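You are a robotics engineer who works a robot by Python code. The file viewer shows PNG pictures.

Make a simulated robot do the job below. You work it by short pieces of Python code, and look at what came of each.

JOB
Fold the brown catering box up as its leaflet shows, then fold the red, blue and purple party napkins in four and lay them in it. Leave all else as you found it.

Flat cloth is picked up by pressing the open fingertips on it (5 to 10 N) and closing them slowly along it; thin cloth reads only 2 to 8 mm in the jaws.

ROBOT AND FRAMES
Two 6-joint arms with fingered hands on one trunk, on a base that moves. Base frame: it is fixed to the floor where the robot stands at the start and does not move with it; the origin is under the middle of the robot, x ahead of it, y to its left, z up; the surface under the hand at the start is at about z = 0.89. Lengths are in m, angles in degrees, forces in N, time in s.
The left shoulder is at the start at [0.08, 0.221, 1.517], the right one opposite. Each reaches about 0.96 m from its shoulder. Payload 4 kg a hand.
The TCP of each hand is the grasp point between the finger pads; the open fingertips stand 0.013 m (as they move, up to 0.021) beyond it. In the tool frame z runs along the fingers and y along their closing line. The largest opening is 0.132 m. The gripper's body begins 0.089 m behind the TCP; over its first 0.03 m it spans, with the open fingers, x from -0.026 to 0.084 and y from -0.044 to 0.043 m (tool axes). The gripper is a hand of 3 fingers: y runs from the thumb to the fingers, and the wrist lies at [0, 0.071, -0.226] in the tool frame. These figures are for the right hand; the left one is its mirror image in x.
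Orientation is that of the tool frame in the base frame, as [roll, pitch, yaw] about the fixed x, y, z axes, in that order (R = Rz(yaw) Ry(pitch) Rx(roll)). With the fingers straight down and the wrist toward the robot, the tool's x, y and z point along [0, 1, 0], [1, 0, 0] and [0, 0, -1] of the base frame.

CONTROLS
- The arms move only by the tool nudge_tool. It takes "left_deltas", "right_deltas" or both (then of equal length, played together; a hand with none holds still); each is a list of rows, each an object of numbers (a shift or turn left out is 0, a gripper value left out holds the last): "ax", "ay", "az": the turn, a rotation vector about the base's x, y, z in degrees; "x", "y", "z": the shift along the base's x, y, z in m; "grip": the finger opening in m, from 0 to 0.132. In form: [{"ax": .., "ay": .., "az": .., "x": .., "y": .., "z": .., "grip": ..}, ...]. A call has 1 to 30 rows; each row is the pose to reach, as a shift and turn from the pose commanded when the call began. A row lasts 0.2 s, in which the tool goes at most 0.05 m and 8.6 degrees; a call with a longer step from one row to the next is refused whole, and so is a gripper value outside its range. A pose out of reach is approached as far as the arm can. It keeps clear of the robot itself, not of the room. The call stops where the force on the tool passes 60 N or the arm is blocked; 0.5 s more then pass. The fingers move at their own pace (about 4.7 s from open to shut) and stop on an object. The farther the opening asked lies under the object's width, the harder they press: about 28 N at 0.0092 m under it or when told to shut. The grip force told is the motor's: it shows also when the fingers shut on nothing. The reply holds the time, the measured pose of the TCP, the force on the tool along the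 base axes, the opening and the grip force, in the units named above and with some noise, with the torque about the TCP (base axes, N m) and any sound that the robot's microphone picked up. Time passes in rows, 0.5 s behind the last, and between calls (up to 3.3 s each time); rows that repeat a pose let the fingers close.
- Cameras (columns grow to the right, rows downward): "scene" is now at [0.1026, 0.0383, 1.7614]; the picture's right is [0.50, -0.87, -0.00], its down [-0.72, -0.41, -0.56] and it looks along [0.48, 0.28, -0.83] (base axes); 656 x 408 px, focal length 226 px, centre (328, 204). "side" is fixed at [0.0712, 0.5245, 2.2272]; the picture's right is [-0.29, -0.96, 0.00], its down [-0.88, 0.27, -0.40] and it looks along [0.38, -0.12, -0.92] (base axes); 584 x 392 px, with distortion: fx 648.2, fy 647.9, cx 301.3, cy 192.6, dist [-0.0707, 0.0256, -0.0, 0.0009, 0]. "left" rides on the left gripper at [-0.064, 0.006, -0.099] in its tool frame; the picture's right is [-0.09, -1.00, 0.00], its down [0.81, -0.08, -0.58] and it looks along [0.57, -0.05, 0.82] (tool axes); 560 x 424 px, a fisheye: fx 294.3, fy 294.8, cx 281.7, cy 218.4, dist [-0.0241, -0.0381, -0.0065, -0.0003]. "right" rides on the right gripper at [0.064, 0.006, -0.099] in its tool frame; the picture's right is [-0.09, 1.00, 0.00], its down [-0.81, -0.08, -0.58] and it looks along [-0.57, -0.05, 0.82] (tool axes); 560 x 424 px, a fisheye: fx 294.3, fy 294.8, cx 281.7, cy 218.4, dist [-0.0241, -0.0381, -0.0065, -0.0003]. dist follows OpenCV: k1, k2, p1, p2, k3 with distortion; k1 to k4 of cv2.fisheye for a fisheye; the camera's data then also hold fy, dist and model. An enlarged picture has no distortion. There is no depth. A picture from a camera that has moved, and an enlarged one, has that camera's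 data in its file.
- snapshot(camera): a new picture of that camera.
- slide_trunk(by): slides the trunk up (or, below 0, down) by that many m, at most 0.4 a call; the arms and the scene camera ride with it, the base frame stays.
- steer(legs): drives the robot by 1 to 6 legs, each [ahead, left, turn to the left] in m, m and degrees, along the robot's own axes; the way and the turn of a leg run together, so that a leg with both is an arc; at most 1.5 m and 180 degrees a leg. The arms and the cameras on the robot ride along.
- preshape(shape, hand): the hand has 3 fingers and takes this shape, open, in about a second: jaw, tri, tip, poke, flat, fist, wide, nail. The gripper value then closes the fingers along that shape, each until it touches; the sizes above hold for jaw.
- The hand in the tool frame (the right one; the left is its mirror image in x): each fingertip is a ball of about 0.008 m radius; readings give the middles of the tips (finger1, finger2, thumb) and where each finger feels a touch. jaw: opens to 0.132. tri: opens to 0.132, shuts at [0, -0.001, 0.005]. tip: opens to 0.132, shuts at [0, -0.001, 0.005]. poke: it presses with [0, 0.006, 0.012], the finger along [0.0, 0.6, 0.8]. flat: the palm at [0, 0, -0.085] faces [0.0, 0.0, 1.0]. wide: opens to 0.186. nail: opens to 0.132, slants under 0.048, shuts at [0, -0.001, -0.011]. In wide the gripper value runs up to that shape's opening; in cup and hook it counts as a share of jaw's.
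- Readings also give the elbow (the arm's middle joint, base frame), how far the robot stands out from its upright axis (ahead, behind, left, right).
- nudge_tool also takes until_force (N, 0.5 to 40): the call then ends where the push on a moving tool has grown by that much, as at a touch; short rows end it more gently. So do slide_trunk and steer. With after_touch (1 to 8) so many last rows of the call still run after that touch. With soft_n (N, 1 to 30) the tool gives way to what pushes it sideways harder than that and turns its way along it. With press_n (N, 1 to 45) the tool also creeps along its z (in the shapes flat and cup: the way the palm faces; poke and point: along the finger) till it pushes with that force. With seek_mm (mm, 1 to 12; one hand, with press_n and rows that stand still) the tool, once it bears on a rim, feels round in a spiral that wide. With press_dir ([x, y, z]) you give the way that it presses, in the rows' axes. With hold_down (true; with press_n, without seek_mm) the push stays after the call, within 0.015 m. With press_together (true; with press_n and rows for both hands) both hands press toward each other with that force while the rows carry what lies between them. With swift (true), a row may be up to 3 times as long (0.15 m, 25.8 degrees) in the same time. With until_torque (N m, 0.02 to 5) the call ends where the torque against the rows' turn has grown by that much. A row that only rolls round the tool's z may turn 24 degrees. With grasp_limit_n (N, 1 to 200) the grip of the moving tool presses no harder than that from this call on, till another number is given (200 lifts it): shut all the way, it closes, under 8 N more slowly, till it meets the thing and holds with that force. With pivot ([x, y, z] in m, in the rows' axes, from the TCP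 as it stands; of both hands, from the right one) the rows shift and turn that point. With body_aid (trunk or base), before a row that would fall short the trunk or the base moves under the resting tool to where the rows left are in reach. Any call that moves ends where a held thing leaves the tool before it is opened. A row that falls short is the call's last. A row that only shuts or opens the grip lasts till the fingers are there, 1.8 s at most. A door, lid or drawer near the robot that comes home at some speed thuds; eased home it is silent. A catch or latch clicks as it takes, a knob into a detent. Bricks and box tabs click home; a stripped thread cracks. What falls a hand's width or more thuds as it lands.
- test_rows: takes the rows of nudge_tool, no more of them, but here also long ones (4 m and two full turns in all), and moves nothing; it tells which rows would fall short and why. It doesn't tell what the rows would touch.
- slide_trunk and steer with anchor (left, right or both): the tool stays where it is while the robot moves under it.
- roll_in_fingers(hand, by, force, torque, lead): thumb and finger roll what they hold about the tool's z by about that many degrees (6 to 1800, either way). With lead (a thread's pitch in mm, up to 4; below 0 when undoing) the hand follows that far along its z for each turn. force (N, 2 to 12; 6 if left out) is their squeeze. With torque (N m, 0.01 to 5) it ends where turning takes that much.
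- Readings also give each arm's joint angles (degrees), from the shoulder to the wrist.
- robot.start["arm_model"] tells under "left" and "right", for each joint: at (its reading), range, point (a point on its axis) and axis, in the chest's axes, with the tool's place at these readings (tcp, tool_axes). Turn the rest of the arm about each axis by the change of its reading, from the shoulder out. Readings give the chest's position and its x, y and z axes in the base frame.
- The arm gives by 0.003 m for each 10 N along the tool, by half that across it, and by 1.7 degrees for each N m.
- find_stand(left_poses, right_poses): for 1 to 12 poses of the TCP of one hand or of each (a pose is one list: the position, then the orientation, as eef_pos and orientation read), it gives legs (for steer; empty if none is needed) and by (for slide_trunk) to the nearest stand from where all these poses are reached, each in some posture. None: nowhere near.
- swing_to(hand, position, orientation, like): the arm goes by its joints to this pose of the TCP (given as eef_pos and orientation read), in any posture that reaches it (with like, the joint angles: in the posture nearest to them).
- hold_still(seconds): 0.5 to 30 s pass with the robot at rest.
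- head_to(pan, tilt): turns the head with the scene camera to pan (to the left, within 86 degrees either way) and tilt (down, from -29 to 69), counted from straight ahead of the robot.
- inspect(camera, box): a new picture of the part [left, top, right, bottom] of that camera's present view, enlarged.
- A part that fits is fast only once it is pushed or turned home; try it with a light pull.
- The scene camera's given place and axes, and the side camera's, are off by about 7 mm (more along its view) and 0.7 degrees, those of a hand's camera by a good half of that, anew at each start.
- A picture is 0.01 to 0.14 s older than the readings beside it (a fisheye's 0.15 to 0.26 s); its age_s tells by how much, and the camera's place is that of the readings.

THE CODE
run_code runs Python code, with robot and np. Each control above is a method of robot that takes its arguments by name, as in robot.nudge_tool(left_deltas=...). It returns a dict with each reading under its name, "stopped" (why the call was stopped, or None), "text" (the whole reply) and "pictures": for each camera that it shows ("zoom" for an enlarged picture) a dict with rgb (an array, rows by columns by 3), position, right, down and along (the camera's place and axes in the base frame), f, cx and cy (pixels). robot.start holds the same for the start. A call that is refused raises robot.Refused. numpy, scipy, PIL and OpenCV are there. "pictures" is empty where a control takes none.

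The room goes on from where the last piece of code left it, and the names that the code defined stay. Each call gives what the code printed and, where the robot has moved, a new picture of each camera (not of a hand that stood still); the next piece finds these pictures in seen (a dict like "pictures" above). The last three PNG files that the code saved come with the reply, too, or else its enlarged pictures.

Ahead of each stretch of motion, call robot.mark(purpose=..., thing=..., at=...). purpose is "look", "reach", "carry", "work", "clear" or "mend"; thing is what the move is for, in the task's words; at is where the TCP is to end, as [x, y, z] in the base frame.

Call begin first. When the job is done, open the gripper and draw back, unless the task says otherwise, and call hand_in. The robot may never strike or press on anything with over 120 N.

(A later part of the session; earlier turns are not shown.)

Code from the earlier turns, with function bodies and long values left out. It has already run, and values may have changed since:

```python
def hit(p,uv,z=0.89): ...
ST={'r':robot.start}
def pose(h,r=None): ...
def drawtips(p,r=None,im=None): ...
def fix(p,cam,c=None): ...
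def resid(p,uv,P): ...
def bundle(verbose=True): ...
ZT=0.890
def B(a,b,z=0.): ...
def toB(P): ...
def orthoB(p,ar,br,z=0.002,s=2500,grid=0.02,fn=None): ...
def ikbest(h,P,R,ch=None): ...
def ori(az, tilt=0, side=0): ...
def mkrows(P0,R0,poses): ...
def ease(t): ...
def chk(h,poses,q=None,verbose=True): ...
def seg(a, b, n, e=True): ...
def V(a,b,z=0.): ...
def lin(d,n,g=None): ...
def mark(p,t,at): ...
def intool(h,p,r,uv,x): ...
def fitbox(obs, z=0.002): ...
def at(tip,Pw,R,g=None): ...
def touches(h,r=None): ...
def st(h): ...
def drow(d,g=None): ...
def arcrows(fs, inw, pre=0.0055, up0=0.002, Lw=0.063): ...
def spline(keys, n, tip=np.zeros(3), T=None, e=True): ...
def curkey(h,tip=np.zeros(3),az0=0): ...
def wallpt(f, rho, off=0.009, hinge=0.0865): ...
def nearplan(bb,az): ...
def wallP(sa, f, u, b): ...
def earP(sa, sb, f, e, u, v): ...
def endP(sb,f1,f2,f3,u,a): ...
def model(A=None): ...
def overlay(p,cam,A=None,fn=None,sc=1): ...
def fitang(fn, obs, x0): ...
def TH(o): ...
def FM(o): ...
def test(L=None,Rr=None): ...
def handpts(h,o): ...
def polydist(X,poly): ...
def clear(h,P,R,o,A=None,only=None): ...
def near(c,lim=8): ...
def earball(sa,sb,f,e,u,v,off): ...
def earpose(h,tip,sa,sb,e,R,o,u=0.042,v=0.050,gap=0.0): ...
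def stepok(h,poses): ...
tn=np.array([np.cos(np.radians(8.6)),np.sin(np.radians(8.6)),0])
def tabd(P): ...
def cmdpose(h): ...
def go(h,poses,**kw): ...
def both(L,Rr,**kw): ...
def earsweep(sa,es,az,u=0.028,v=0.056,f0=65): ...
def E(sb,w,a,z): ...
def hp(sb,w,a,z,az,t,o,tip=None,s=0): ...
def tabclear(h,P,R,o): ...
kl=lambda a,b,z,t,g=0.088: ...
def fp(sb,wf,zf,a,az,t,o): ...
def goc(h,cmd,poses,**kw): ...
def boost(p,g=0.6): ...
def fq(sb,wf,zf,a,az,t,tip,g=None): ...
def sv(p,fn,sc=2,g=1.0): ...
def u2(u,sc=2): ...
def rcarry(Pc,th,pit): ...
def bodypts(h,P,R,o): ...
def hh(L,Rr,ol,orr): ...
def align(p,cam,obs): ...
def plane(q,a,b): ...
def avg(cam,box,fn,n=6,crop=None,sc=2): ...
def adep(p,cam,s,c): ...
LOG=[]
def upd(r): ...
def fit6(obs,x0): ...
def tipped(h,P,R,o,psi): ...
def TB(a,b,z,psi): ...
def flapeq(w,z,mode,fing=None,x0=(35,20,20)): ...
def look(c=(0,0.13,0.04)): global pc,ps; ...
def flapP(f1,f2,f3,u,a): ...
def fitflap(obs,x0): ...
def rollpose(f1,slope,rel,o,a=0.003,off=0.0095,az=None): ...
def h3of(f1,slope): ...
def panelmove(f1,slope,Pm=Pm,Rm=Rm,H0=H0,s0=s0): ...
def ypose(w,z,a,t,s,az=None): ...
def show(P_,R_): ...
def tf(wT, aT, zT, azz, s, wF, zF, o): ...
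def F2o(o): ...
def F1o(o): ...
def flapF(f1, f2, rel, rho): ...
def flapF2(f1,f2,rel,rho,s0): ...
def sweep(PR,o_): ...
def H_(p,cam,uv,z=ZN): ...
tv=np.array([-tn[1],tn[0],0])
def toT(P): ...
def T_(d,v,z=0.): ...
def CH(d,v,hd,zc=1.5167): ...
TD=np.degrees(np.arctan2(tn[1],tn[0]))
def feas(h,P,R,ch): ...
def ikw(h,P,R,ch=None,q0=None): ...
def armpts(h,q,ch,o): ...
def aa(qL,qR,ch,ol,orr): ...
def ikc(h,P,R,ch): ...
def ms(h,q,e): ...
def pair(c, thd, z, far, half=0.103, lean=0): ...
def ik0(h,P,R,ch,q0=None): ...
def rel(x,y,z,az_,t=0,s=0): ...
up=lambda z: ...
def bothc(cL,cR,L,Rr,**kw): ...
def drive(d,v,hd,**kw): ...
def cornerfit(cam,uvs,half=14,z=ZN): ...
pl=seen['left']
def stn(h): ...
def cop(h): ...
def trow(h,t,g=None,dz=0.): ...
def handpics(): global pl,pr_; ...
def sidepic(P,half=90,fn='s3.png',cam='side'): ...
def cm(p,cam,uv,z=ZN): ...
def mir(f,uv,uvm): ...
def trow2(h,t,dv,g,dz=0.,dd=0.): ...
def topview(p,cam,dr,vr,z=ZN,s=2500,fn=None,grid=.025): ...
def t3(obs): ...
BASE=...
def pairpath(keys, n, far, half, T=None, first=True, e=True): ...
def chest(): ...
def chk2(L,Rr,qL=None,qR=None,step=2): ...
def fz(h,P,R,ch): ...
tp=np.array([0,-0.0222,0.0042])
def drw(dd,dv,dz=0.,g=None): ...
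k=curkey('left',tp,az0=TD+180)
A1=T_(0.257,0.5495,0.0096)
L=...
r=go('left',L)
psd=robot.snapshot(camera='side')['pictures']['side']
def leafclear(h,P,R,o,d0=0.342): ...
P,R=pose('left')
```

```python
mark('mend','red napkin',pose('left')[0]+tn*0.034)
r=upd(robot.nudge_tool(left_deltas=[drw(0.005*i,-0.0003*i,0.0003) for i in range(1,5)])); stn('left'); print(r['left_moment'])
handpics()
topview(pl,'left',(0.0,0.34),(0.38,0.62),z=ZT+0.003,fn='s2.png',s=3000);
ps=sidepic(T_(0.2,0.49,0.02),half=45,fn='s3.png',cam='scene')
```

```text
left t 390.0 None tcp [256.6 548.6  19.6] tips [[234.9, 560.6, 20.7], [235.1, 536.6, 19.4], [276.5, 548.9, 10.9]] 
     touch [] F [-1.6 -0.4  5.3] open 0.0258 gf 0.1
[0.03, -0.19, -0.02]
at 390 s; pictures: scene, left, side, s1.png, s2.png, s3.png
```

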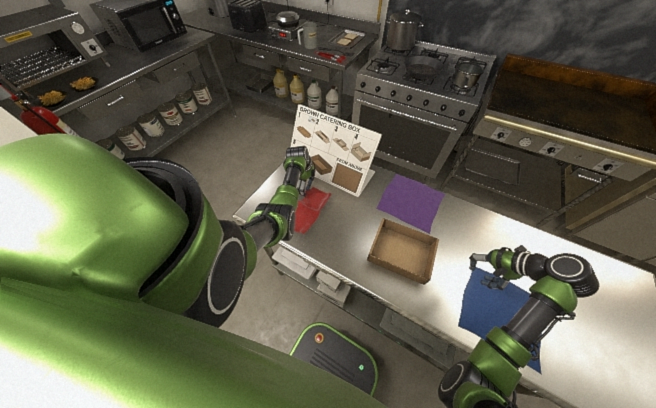

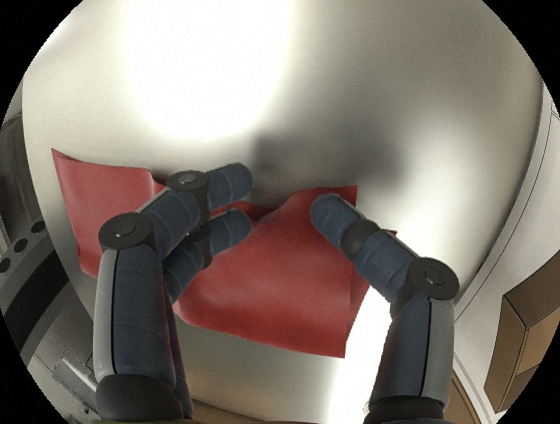

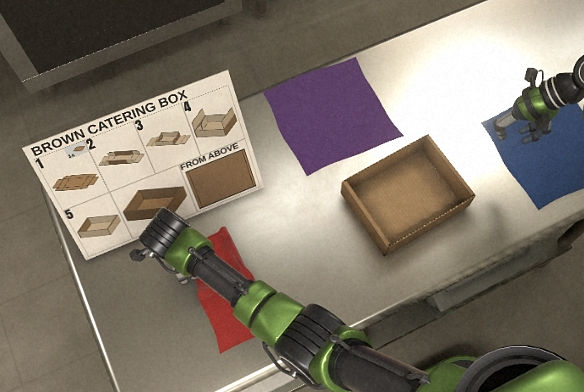

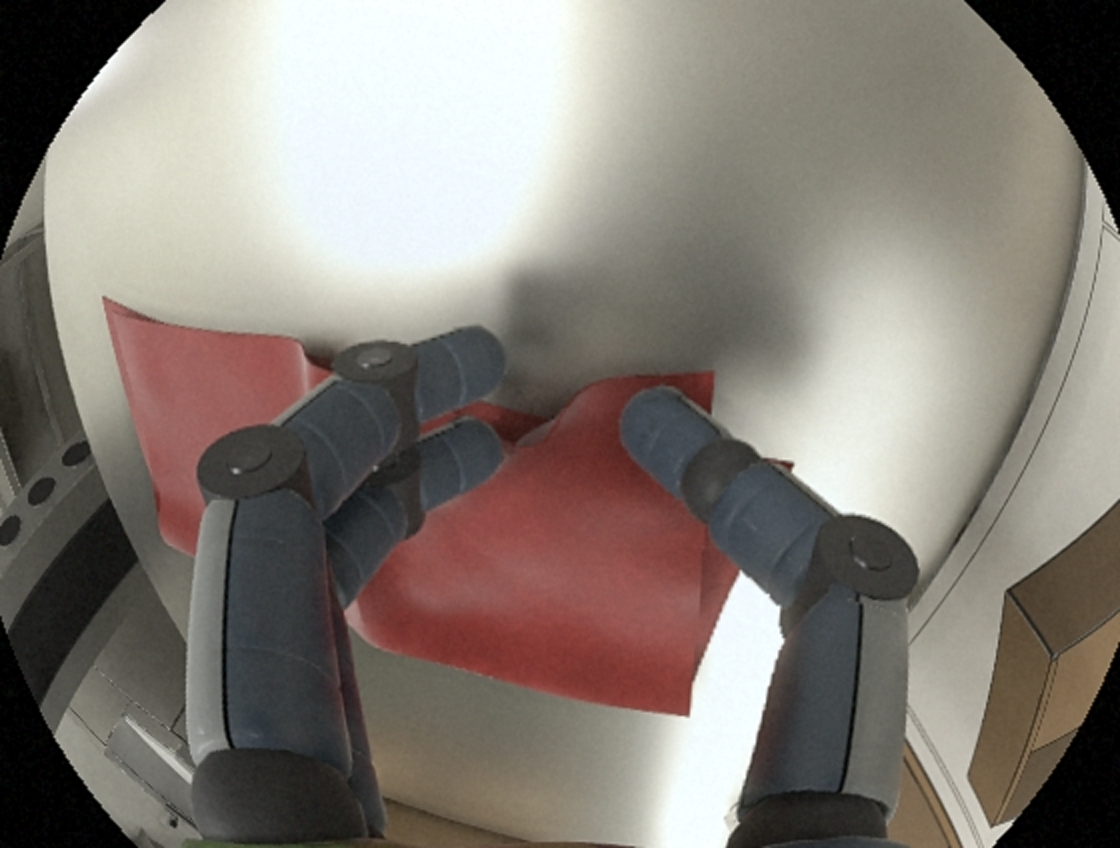

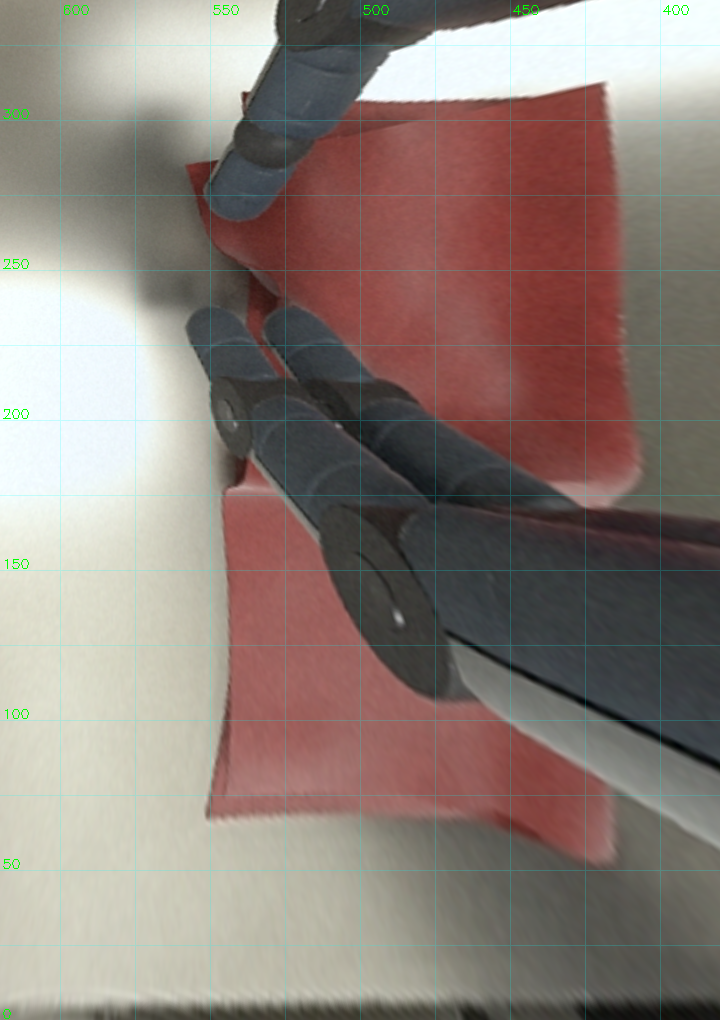

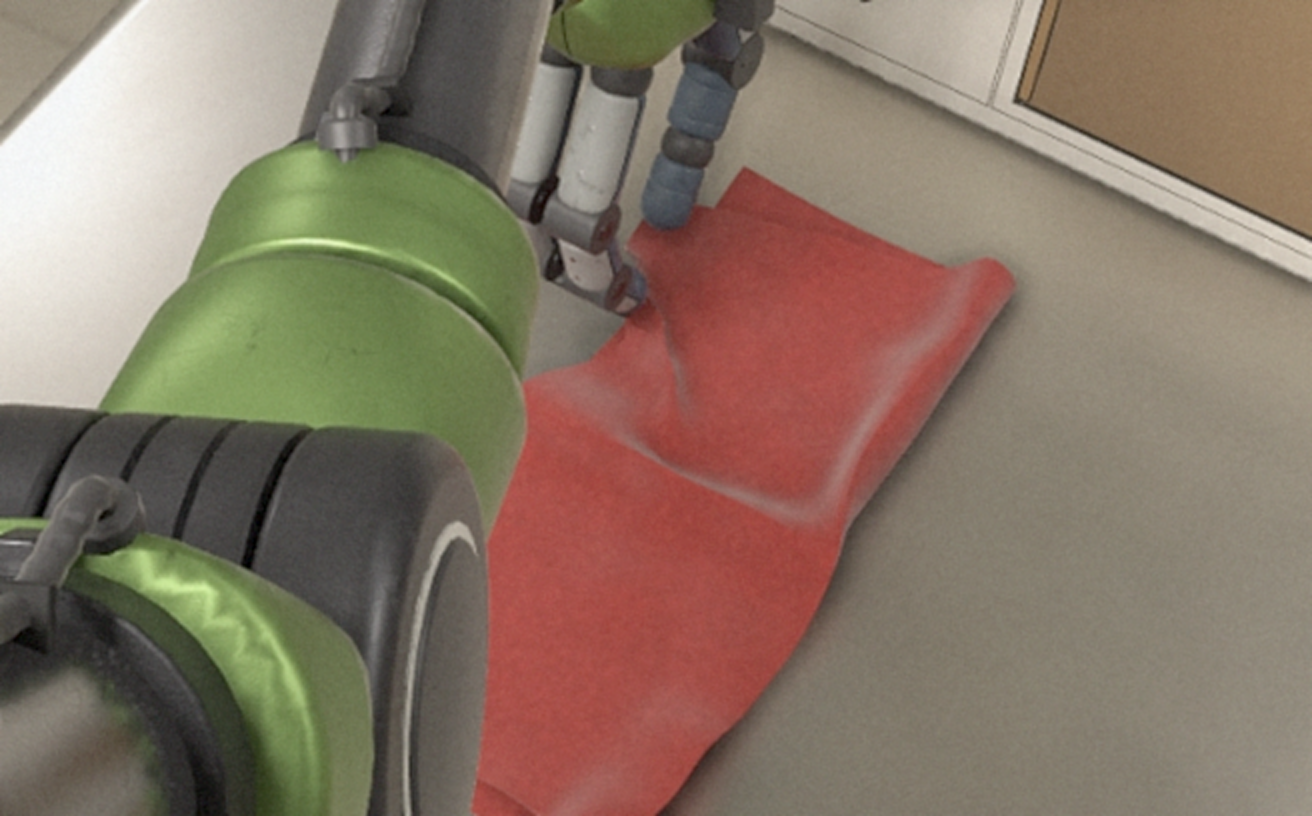

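```python
k=curkey('left',tp,az0=TD+180); P0=k[0]
L=spline([k,(P0+tn*0.011-tv*0.004,TD+180,-14,0,None),(P0+tn*0.010-tv*0.008+up(0.02),TD+180,-12,0,None)],6,tip=tp,T=[0,3,6],e=False)
P1,R1,_=L[-1]
L+=spline([(P1,TD+180,-12,0,None),(T_(0.225,0.51,0.05),TD+178,-5,0,0.06),(T_(0.193,0.487,0.034),TD+177,-0.2,0,0.06)],8,e=False)
print(test(L),stepok('left',L))
mark('mend','red napkin',L[-1][0])
r=go('left',L); stn('left'); print(r['left_moment'])
handpics()
topview(pl,'left',(0.03,0.35),(0.38,0.62),z=ZT+0.003,fn='s2.png',s=3000);
ps=sidepic(T_(0.2,0.49,0.02),half=50,fn='s3.png',cam='scene')
```

```text
left max step [0.013 1.799] 14
True True
  left t 393.4 None tcp [192.3 485.7  33.1] tips [[154.5, 500.1, 27.9], [154.5, 475.1, 28.1], [231.5, 482.9, 29.6]] 
     touch [] F [-0.  -0.8  3.3] open 0.0592 gf 0.0
[0.07, 0.18, -0.01]
at 393 s; pictures: scene, left, side, s1.png, s2.png, s3.png
```

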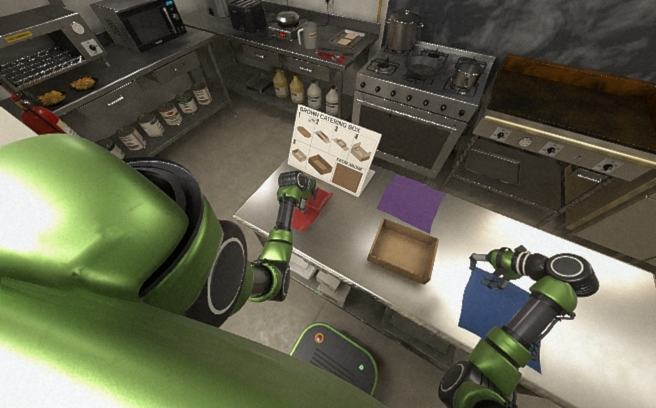

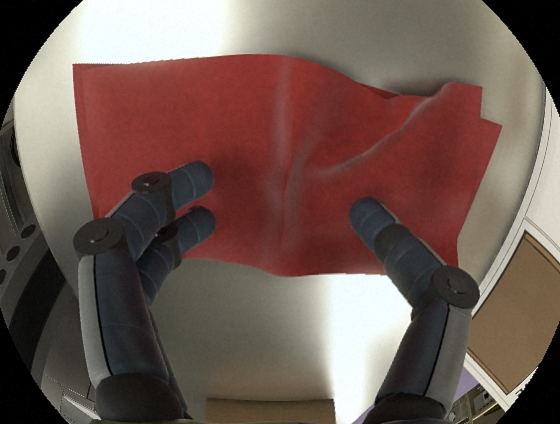

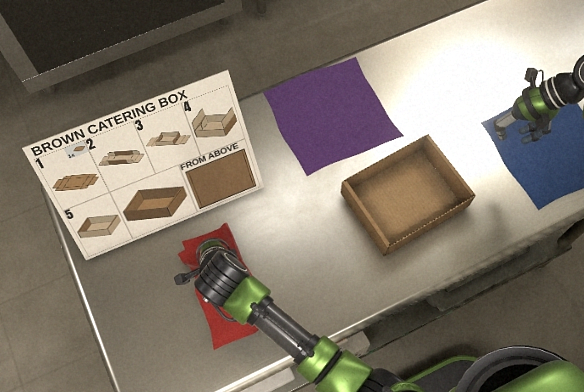

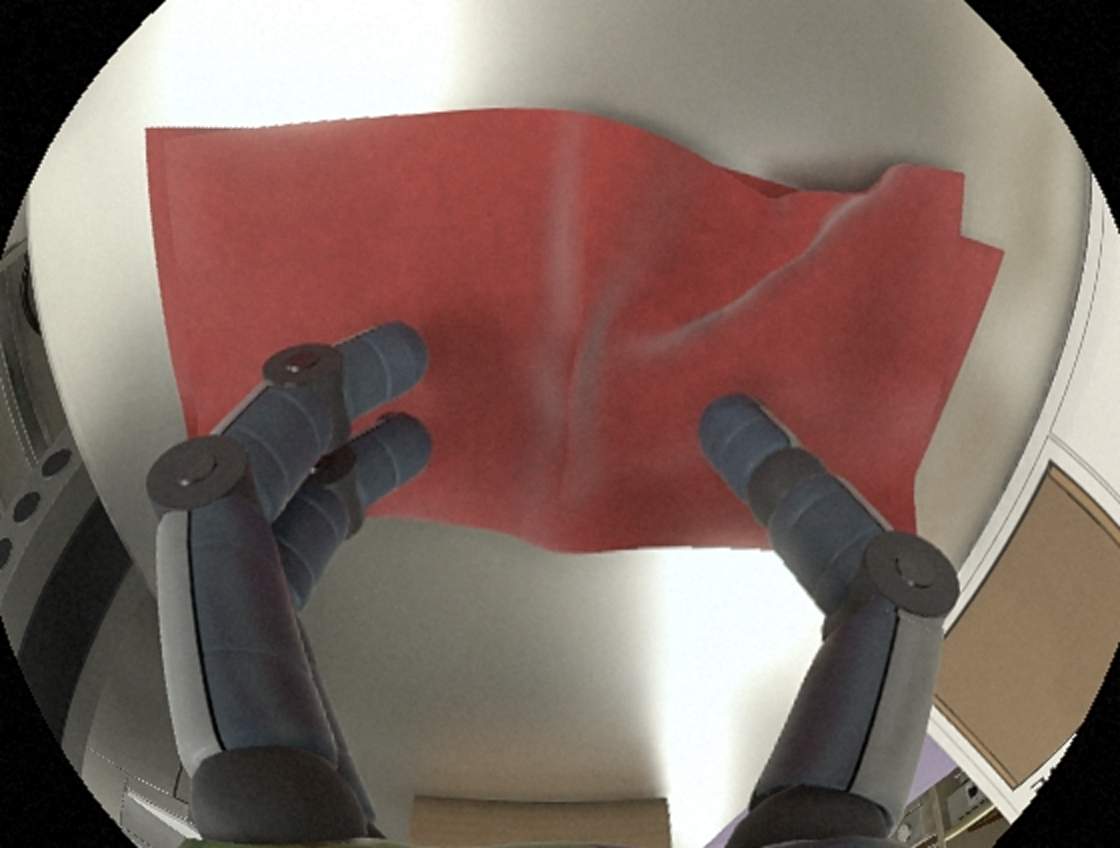

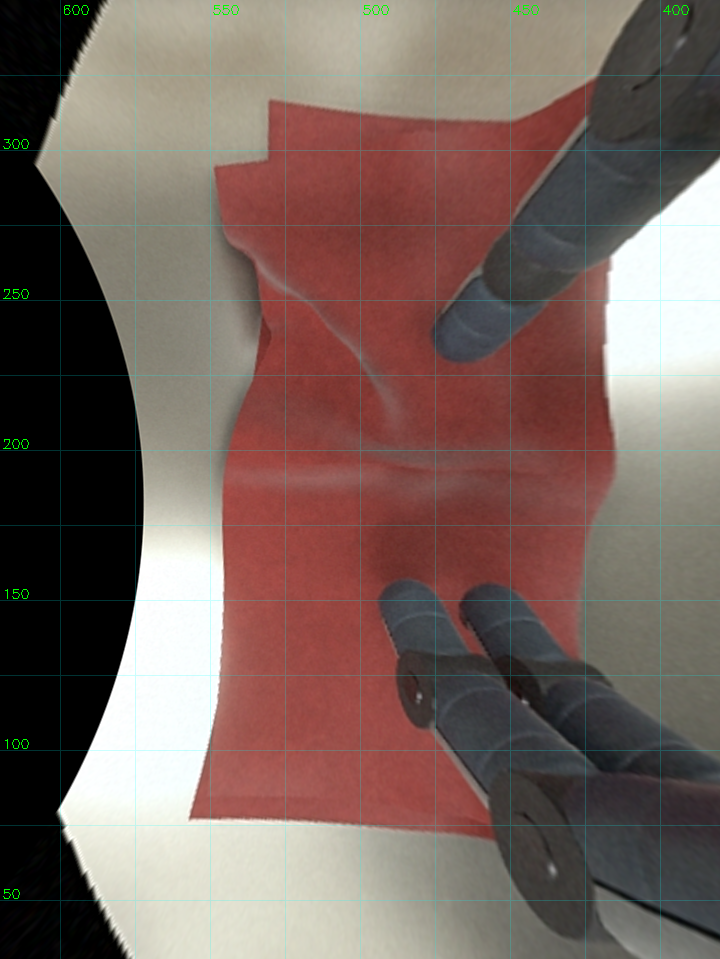

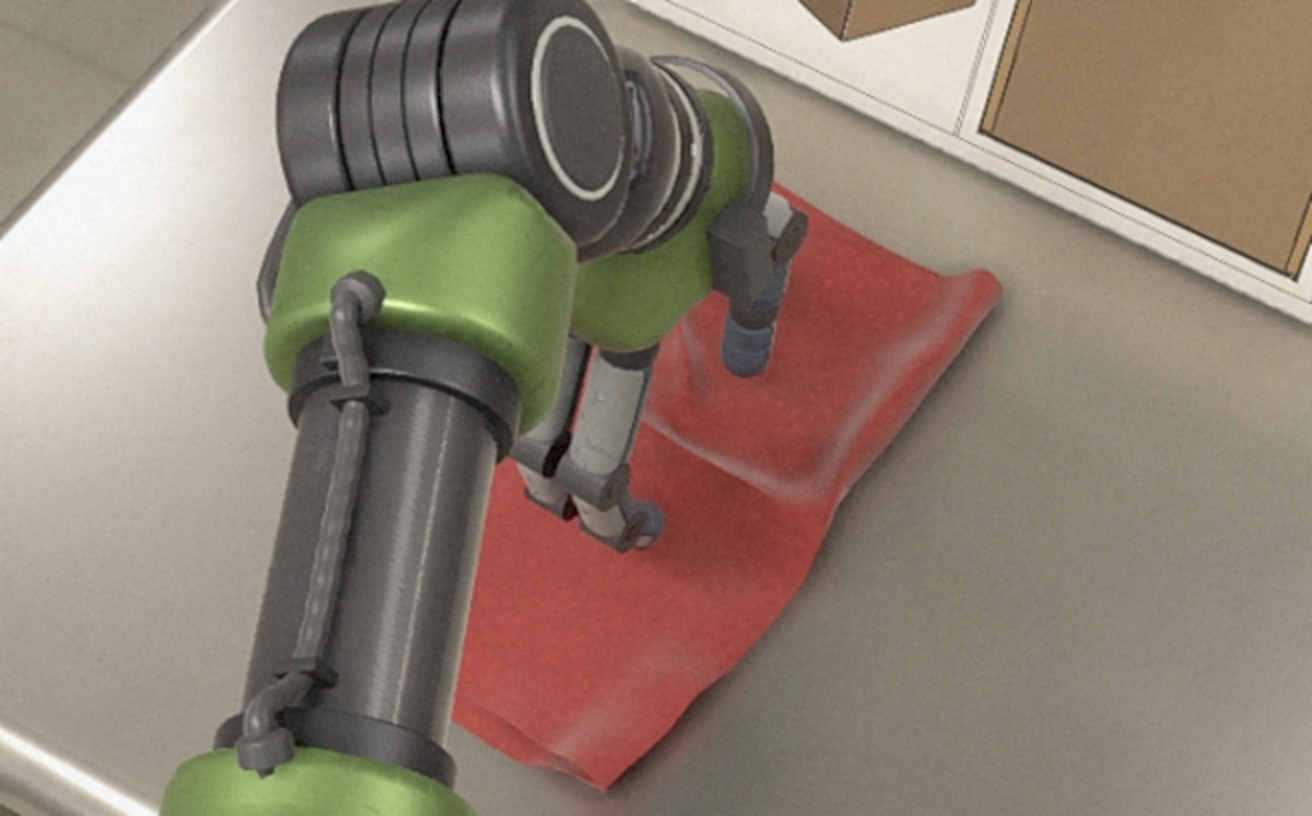

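```python
BASE['left']=(np.array(ST['r']['left_ft_force']),np.array(ST['r']['left_moment']))
k=curkey('left',az0=TD+180); print(k[1:4])
tg=T_(0.1925,0.486,0.0175)
L=spline([k,(tg,TD+176.5,-0.3,0,None)],3)
mark('work','red napkin',tg)
r=go('left',L); stn('left'); cop('left')
r=upd(robot.nudge_tool(left_deltas=[dict(z=0.0)]*8,press_n=11)); stn('left'); cop('left'); print(curkey('left',az0=TD+180)[1:4],r['left_mean force'])
handpics()
topview(pl,'left',(0.03,0.35),(0.38,0.62),z=ZT+0.003,fn='s2.png',s=3000);
```

```text
(np.float64(185.49965093450405), np.float64(-0.09999939076516123), np.float64(0.20000030461533203))
  left t 394.5 None tcp [192.9 486.1  17.1] tips [[155.3, 500.8, 12.1], [155.1, 475.9, 12.2], [232.1, 483.0, 13.5]] 
     touch [] F [-0.3 -0.4  3.3] open 0.0592 gf 0.1
     left F tool [-0.4  0.3  0. ] M [0.073 0.087 0.   ] cop y 35865.0 tips [[-0.0123, 0.0385, 0.0052], [0.0126, 0.0371, 0.0051], [0.0007, -0.0393, 0.0034]]
  left t 396.4 None tcp [193.7 486.5  14.4] tips [[156.0, 501.2, 9.6], [154.6, 476.5, 9.5], [232.8, 483.4, 10.6]] 
     touch [] F [-1.5 -1.  10.3] open 0.0603 gf 0.1
     left F tool [ 0.3  1.5 -7. ] M [-0.168 -0.034 -0.03 ] cop y 21.2 tips [[-0.0123, 0.0385, 0.0052], [0.0125, 0.0383, 0.0053], [0.0007, -0.0393, 0.0034]]
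(np.float64(185.0020944674101), np.float64(-0.5999963444610446), np.float64(-0.20001096663911874)) [-0.73, -1.01, 8.05]
at 396 s; pictures: scene, left, side, s1.png, s2.png
```

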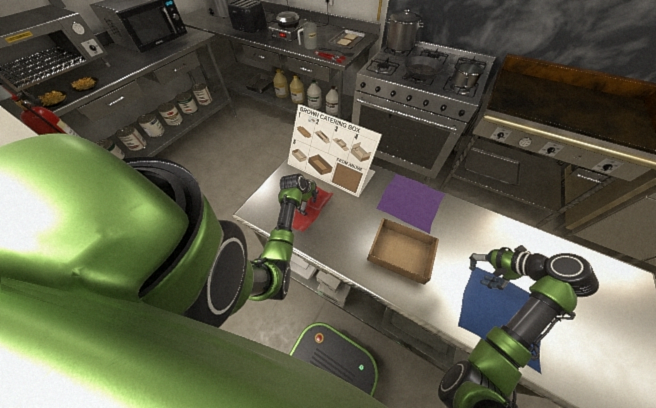

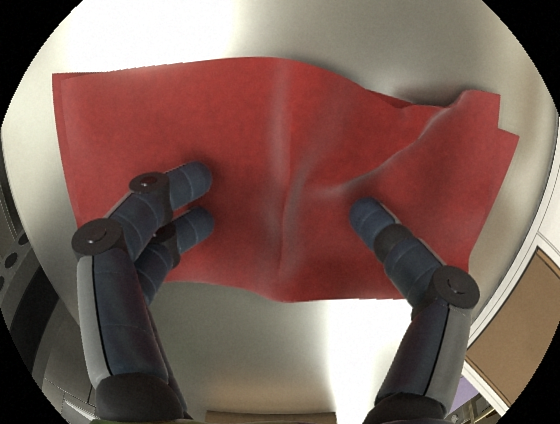

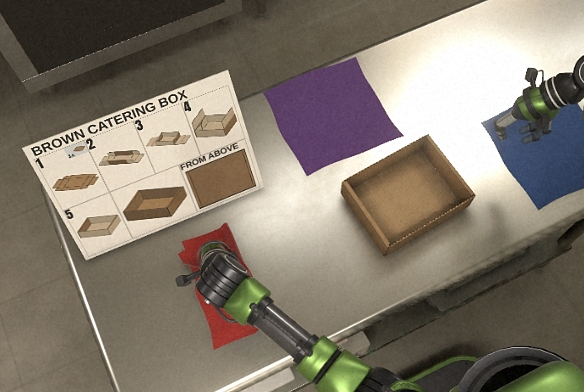

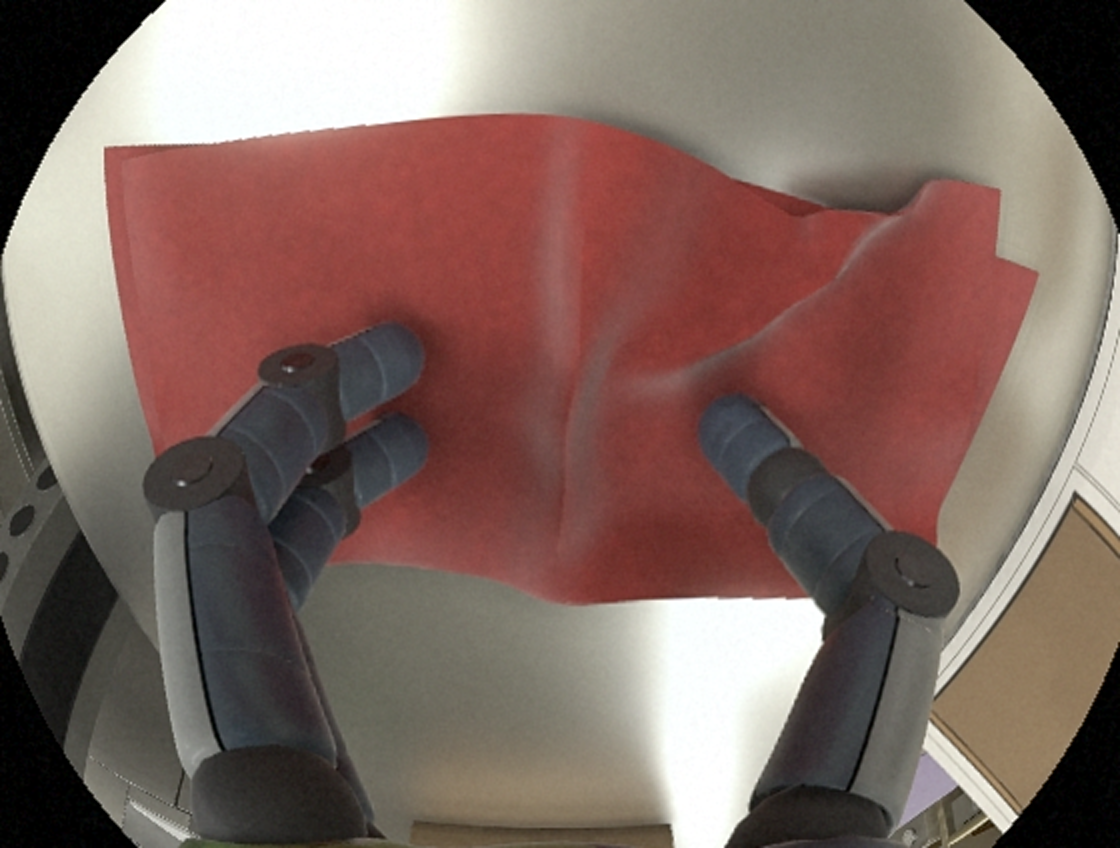

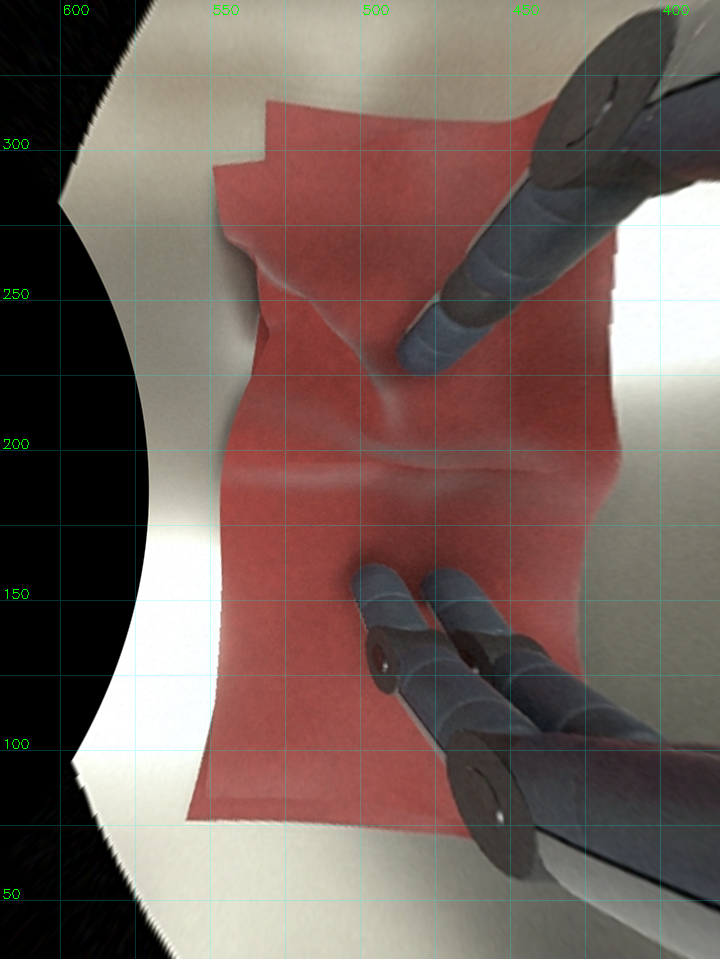

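```python
BASE['left']=(np.array(LOG[-2]['left_ft_force']),(np.array(LOG[-2]['left_moment'])+np.array(LOG[-3]['left_moment']))/2)
cop('left')
r=upd(robot.nudge_tool(left_deltas=[trow('left',-0.35)]+[trow('left',-0.7)]*4,press_n=12)); stn('left'); cop('left'); print(curkey('left',az0=TD+180)[1:4],r['left_mean force'])
```

```text
left F tool [ 0.7  1.2 -7. ] M [-0.204 -0.078 -0.03 ] cop y 26.9 tips [[-0.0123, 0.0385, 0.0052], [0.0125, 0.0383, 0.0053], [0.0007, -0.0393, 0.0034]]
  left t 397.9 None tcp [193.7 486.7  14.1] tips [[156.0, 501.3, 9.5], [154.7, 476.6, 9.4], [232.9, 483.6, 10.1]] 
     touch [None, None, [236.3, 483.6, -0.2]] F [-1.2 -1.4 12.7] open 0.06 gf 0.0
     left F tool [ 1.1  1.1 -9.4] M [-0.177 -0.045 -0.031] cop y 17.4 tips [[-0.0123, 0.0385, 0.0052], [0.0125, 0.0383, 0.0053], [0.0007, -0.0393, 0.0034]]
(np.float64(185.1), np.float64(-0.9000000000000019), np.float64(1.923779073778188e-16)) [-1.25, -1.47, 11.77]
at 398 s; pictures: scene, side
```

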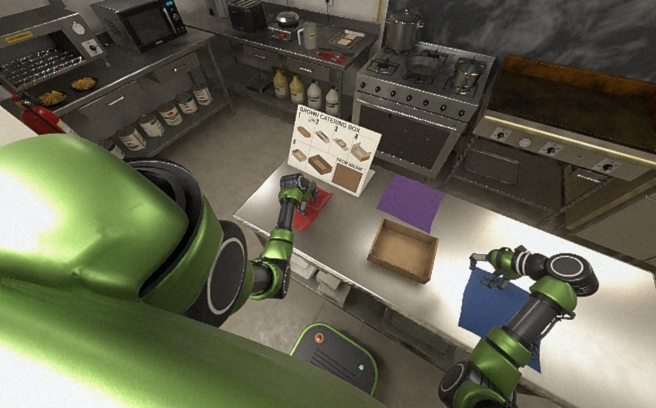

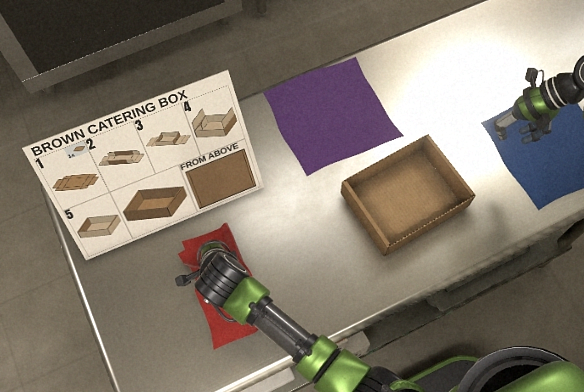

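```python
rows=[trow('left',-0.05*(i+1),g) for i,g in enumerate((0.056,0.052,0.048,0.044,0.040))]
r=upd(robot.nudge_tool(left_deltas=rows,press_n=12)); stn('left'); cop('left'); print(curkey('left',az0=TD+180)[1:4])
handpics()
topview(pl,'left',(0.03,0.35),(0.38,0.62),z=ZT+0.003,fn='s2.png',s=3000);
ps=sidepic(T_(0.2,0.49,0.02),half=50,fn='s3.png',cam='scene')
```

```text
left t 400.6 None tcp [193.4 486.4  12.9] tips [[175.6, 499.8, 9.1], [176.0, 475.2, 9.4], [210.4, 485.3, 10.2]] 
     touch [None, None, [211.4, 485.3, -0.7]] F [-1.6 -0.8 10.5] open 0.0252 gf 1.7
     left F tool [ 0.5  1.5 -7.2] M [ 0.028 -0.088 -0.002] cop y -6.6 tips [[-0.0123, 0.0185, 0.0042], [0.0122, 0.0166, 0.0038], [0.0, -0.0171, 0.0024]]
(np.float64(185.1), np.float64(-1.0999999999999892), np.float64(3.175996969404625e-16))
at 401 s; pictures: scene, left, side, s1.png, s2.png, s3.png
```

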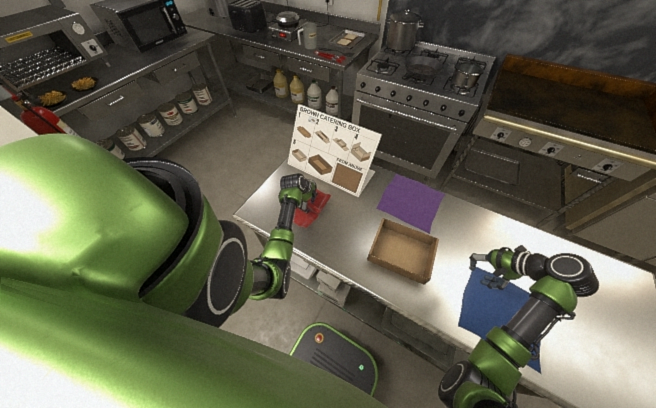

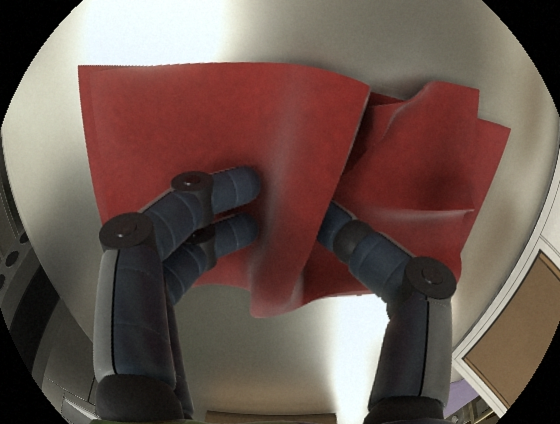

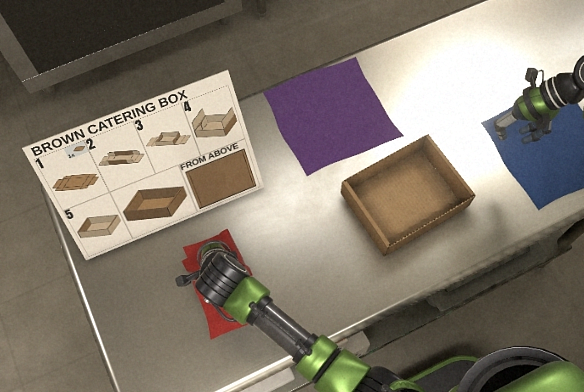

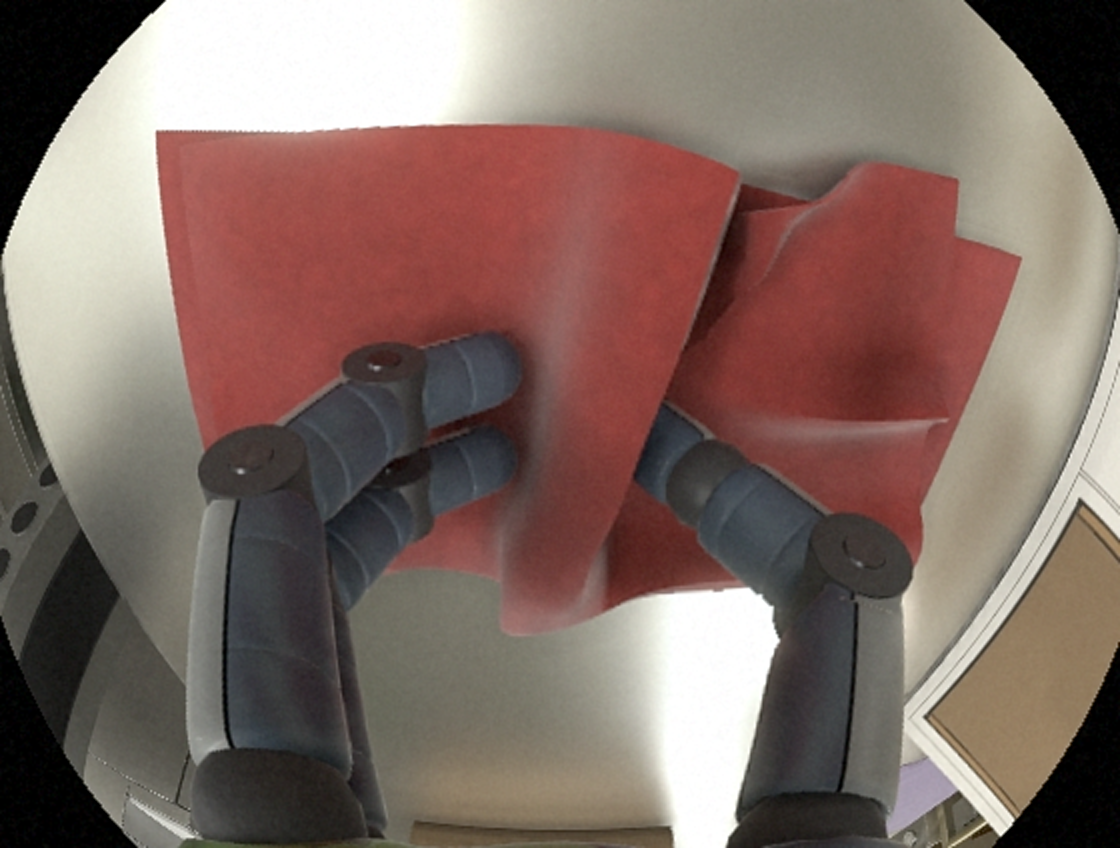

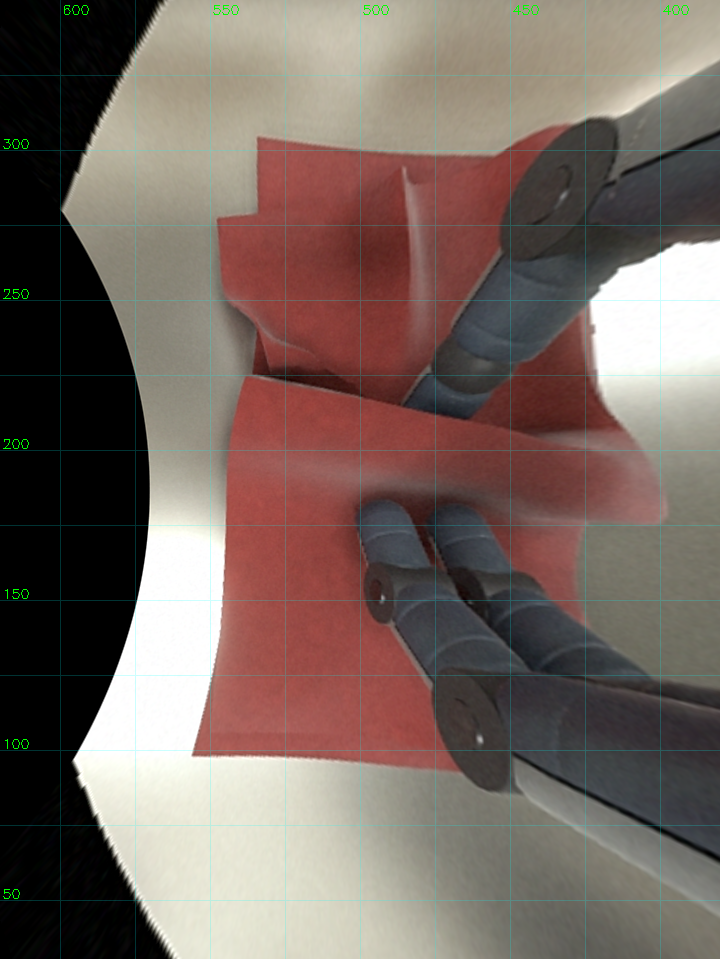

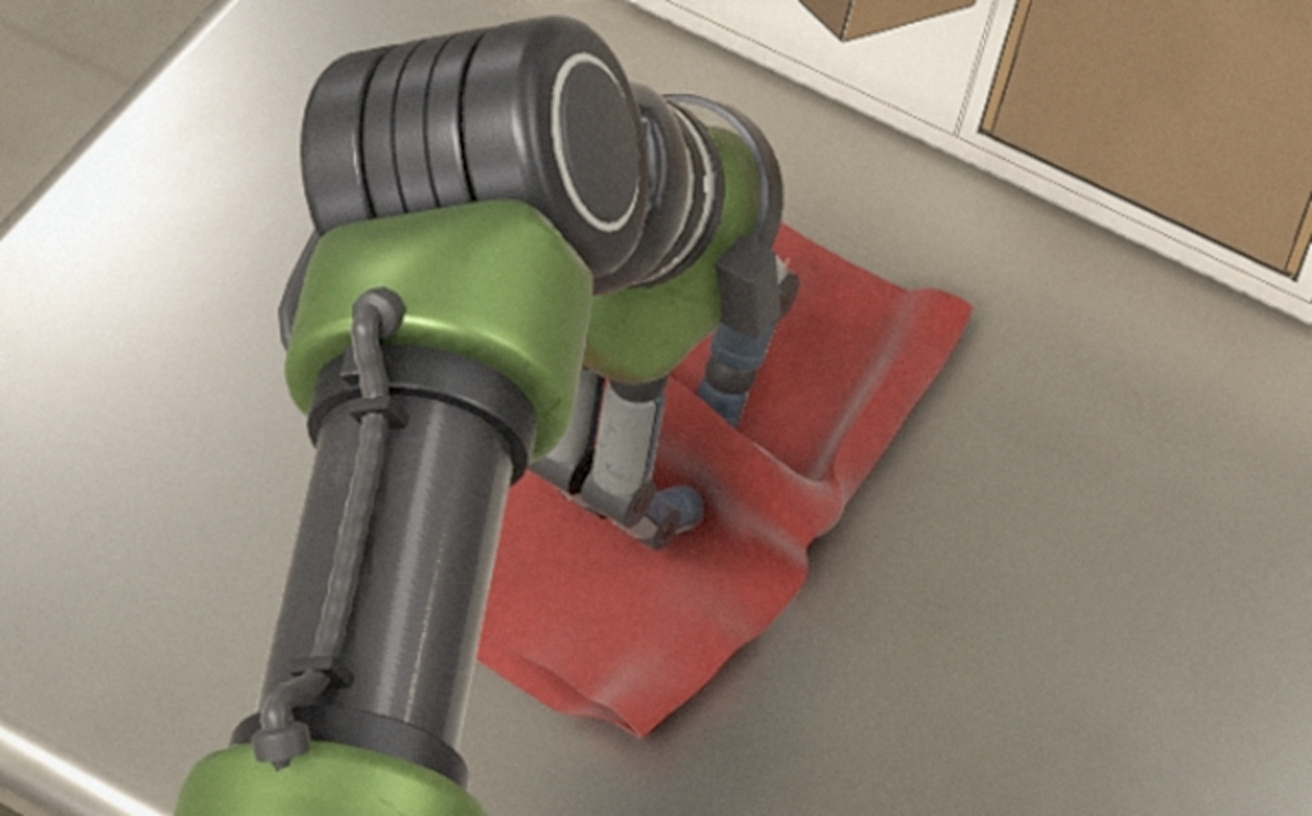

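```python
rows=[trow('left',0,g) for g in (0.030,0.024,0.019,0.014,0.009,0.004,0.0)]
r=upd(robot.nudge_tool(left_deltas=rows,press_n=10)); stn('left'); cop('left'); print(curkey('left',az0=TD+180)[1:4])
handpics()
topview(pl,'left',(0.03,0.35),(0.38,0.62),z=ZT+0.003,fn='s2.png',s=3000);
ps=sidepic(T_(0.2,0.49,0.02),half=50,fn='s3.png',cam='scene')
```

```text
left t 403.7 None tcp [193.3 486.6  12.1] tips [[186.1, 499.2, 9.3], [184.4, 474.8, 9.2], [202.1, 485.2, 10.1]] 
     touch [None, None, [201.5, 485.8, 0.0]] F [-0.5 -1.1  9.2] open 0.0093 gf 14.6
     left F tool [ 0.8  0.3 -5.9] M [ 0.004 -0.039 -0.021] cop y -1.2 tips [[-0.0122, 0.0079, 0.003], [0.0123, 0.0081, 0.0031], [0.0008, -0.0089, 0.0018]]
(np.float64(185.1), np.float64(-1.0999999999999892), np.float64(3.175996969404625e-16))
at 404 s; pictures: scene, left, side, s1.png, s2.png, s3.png
```

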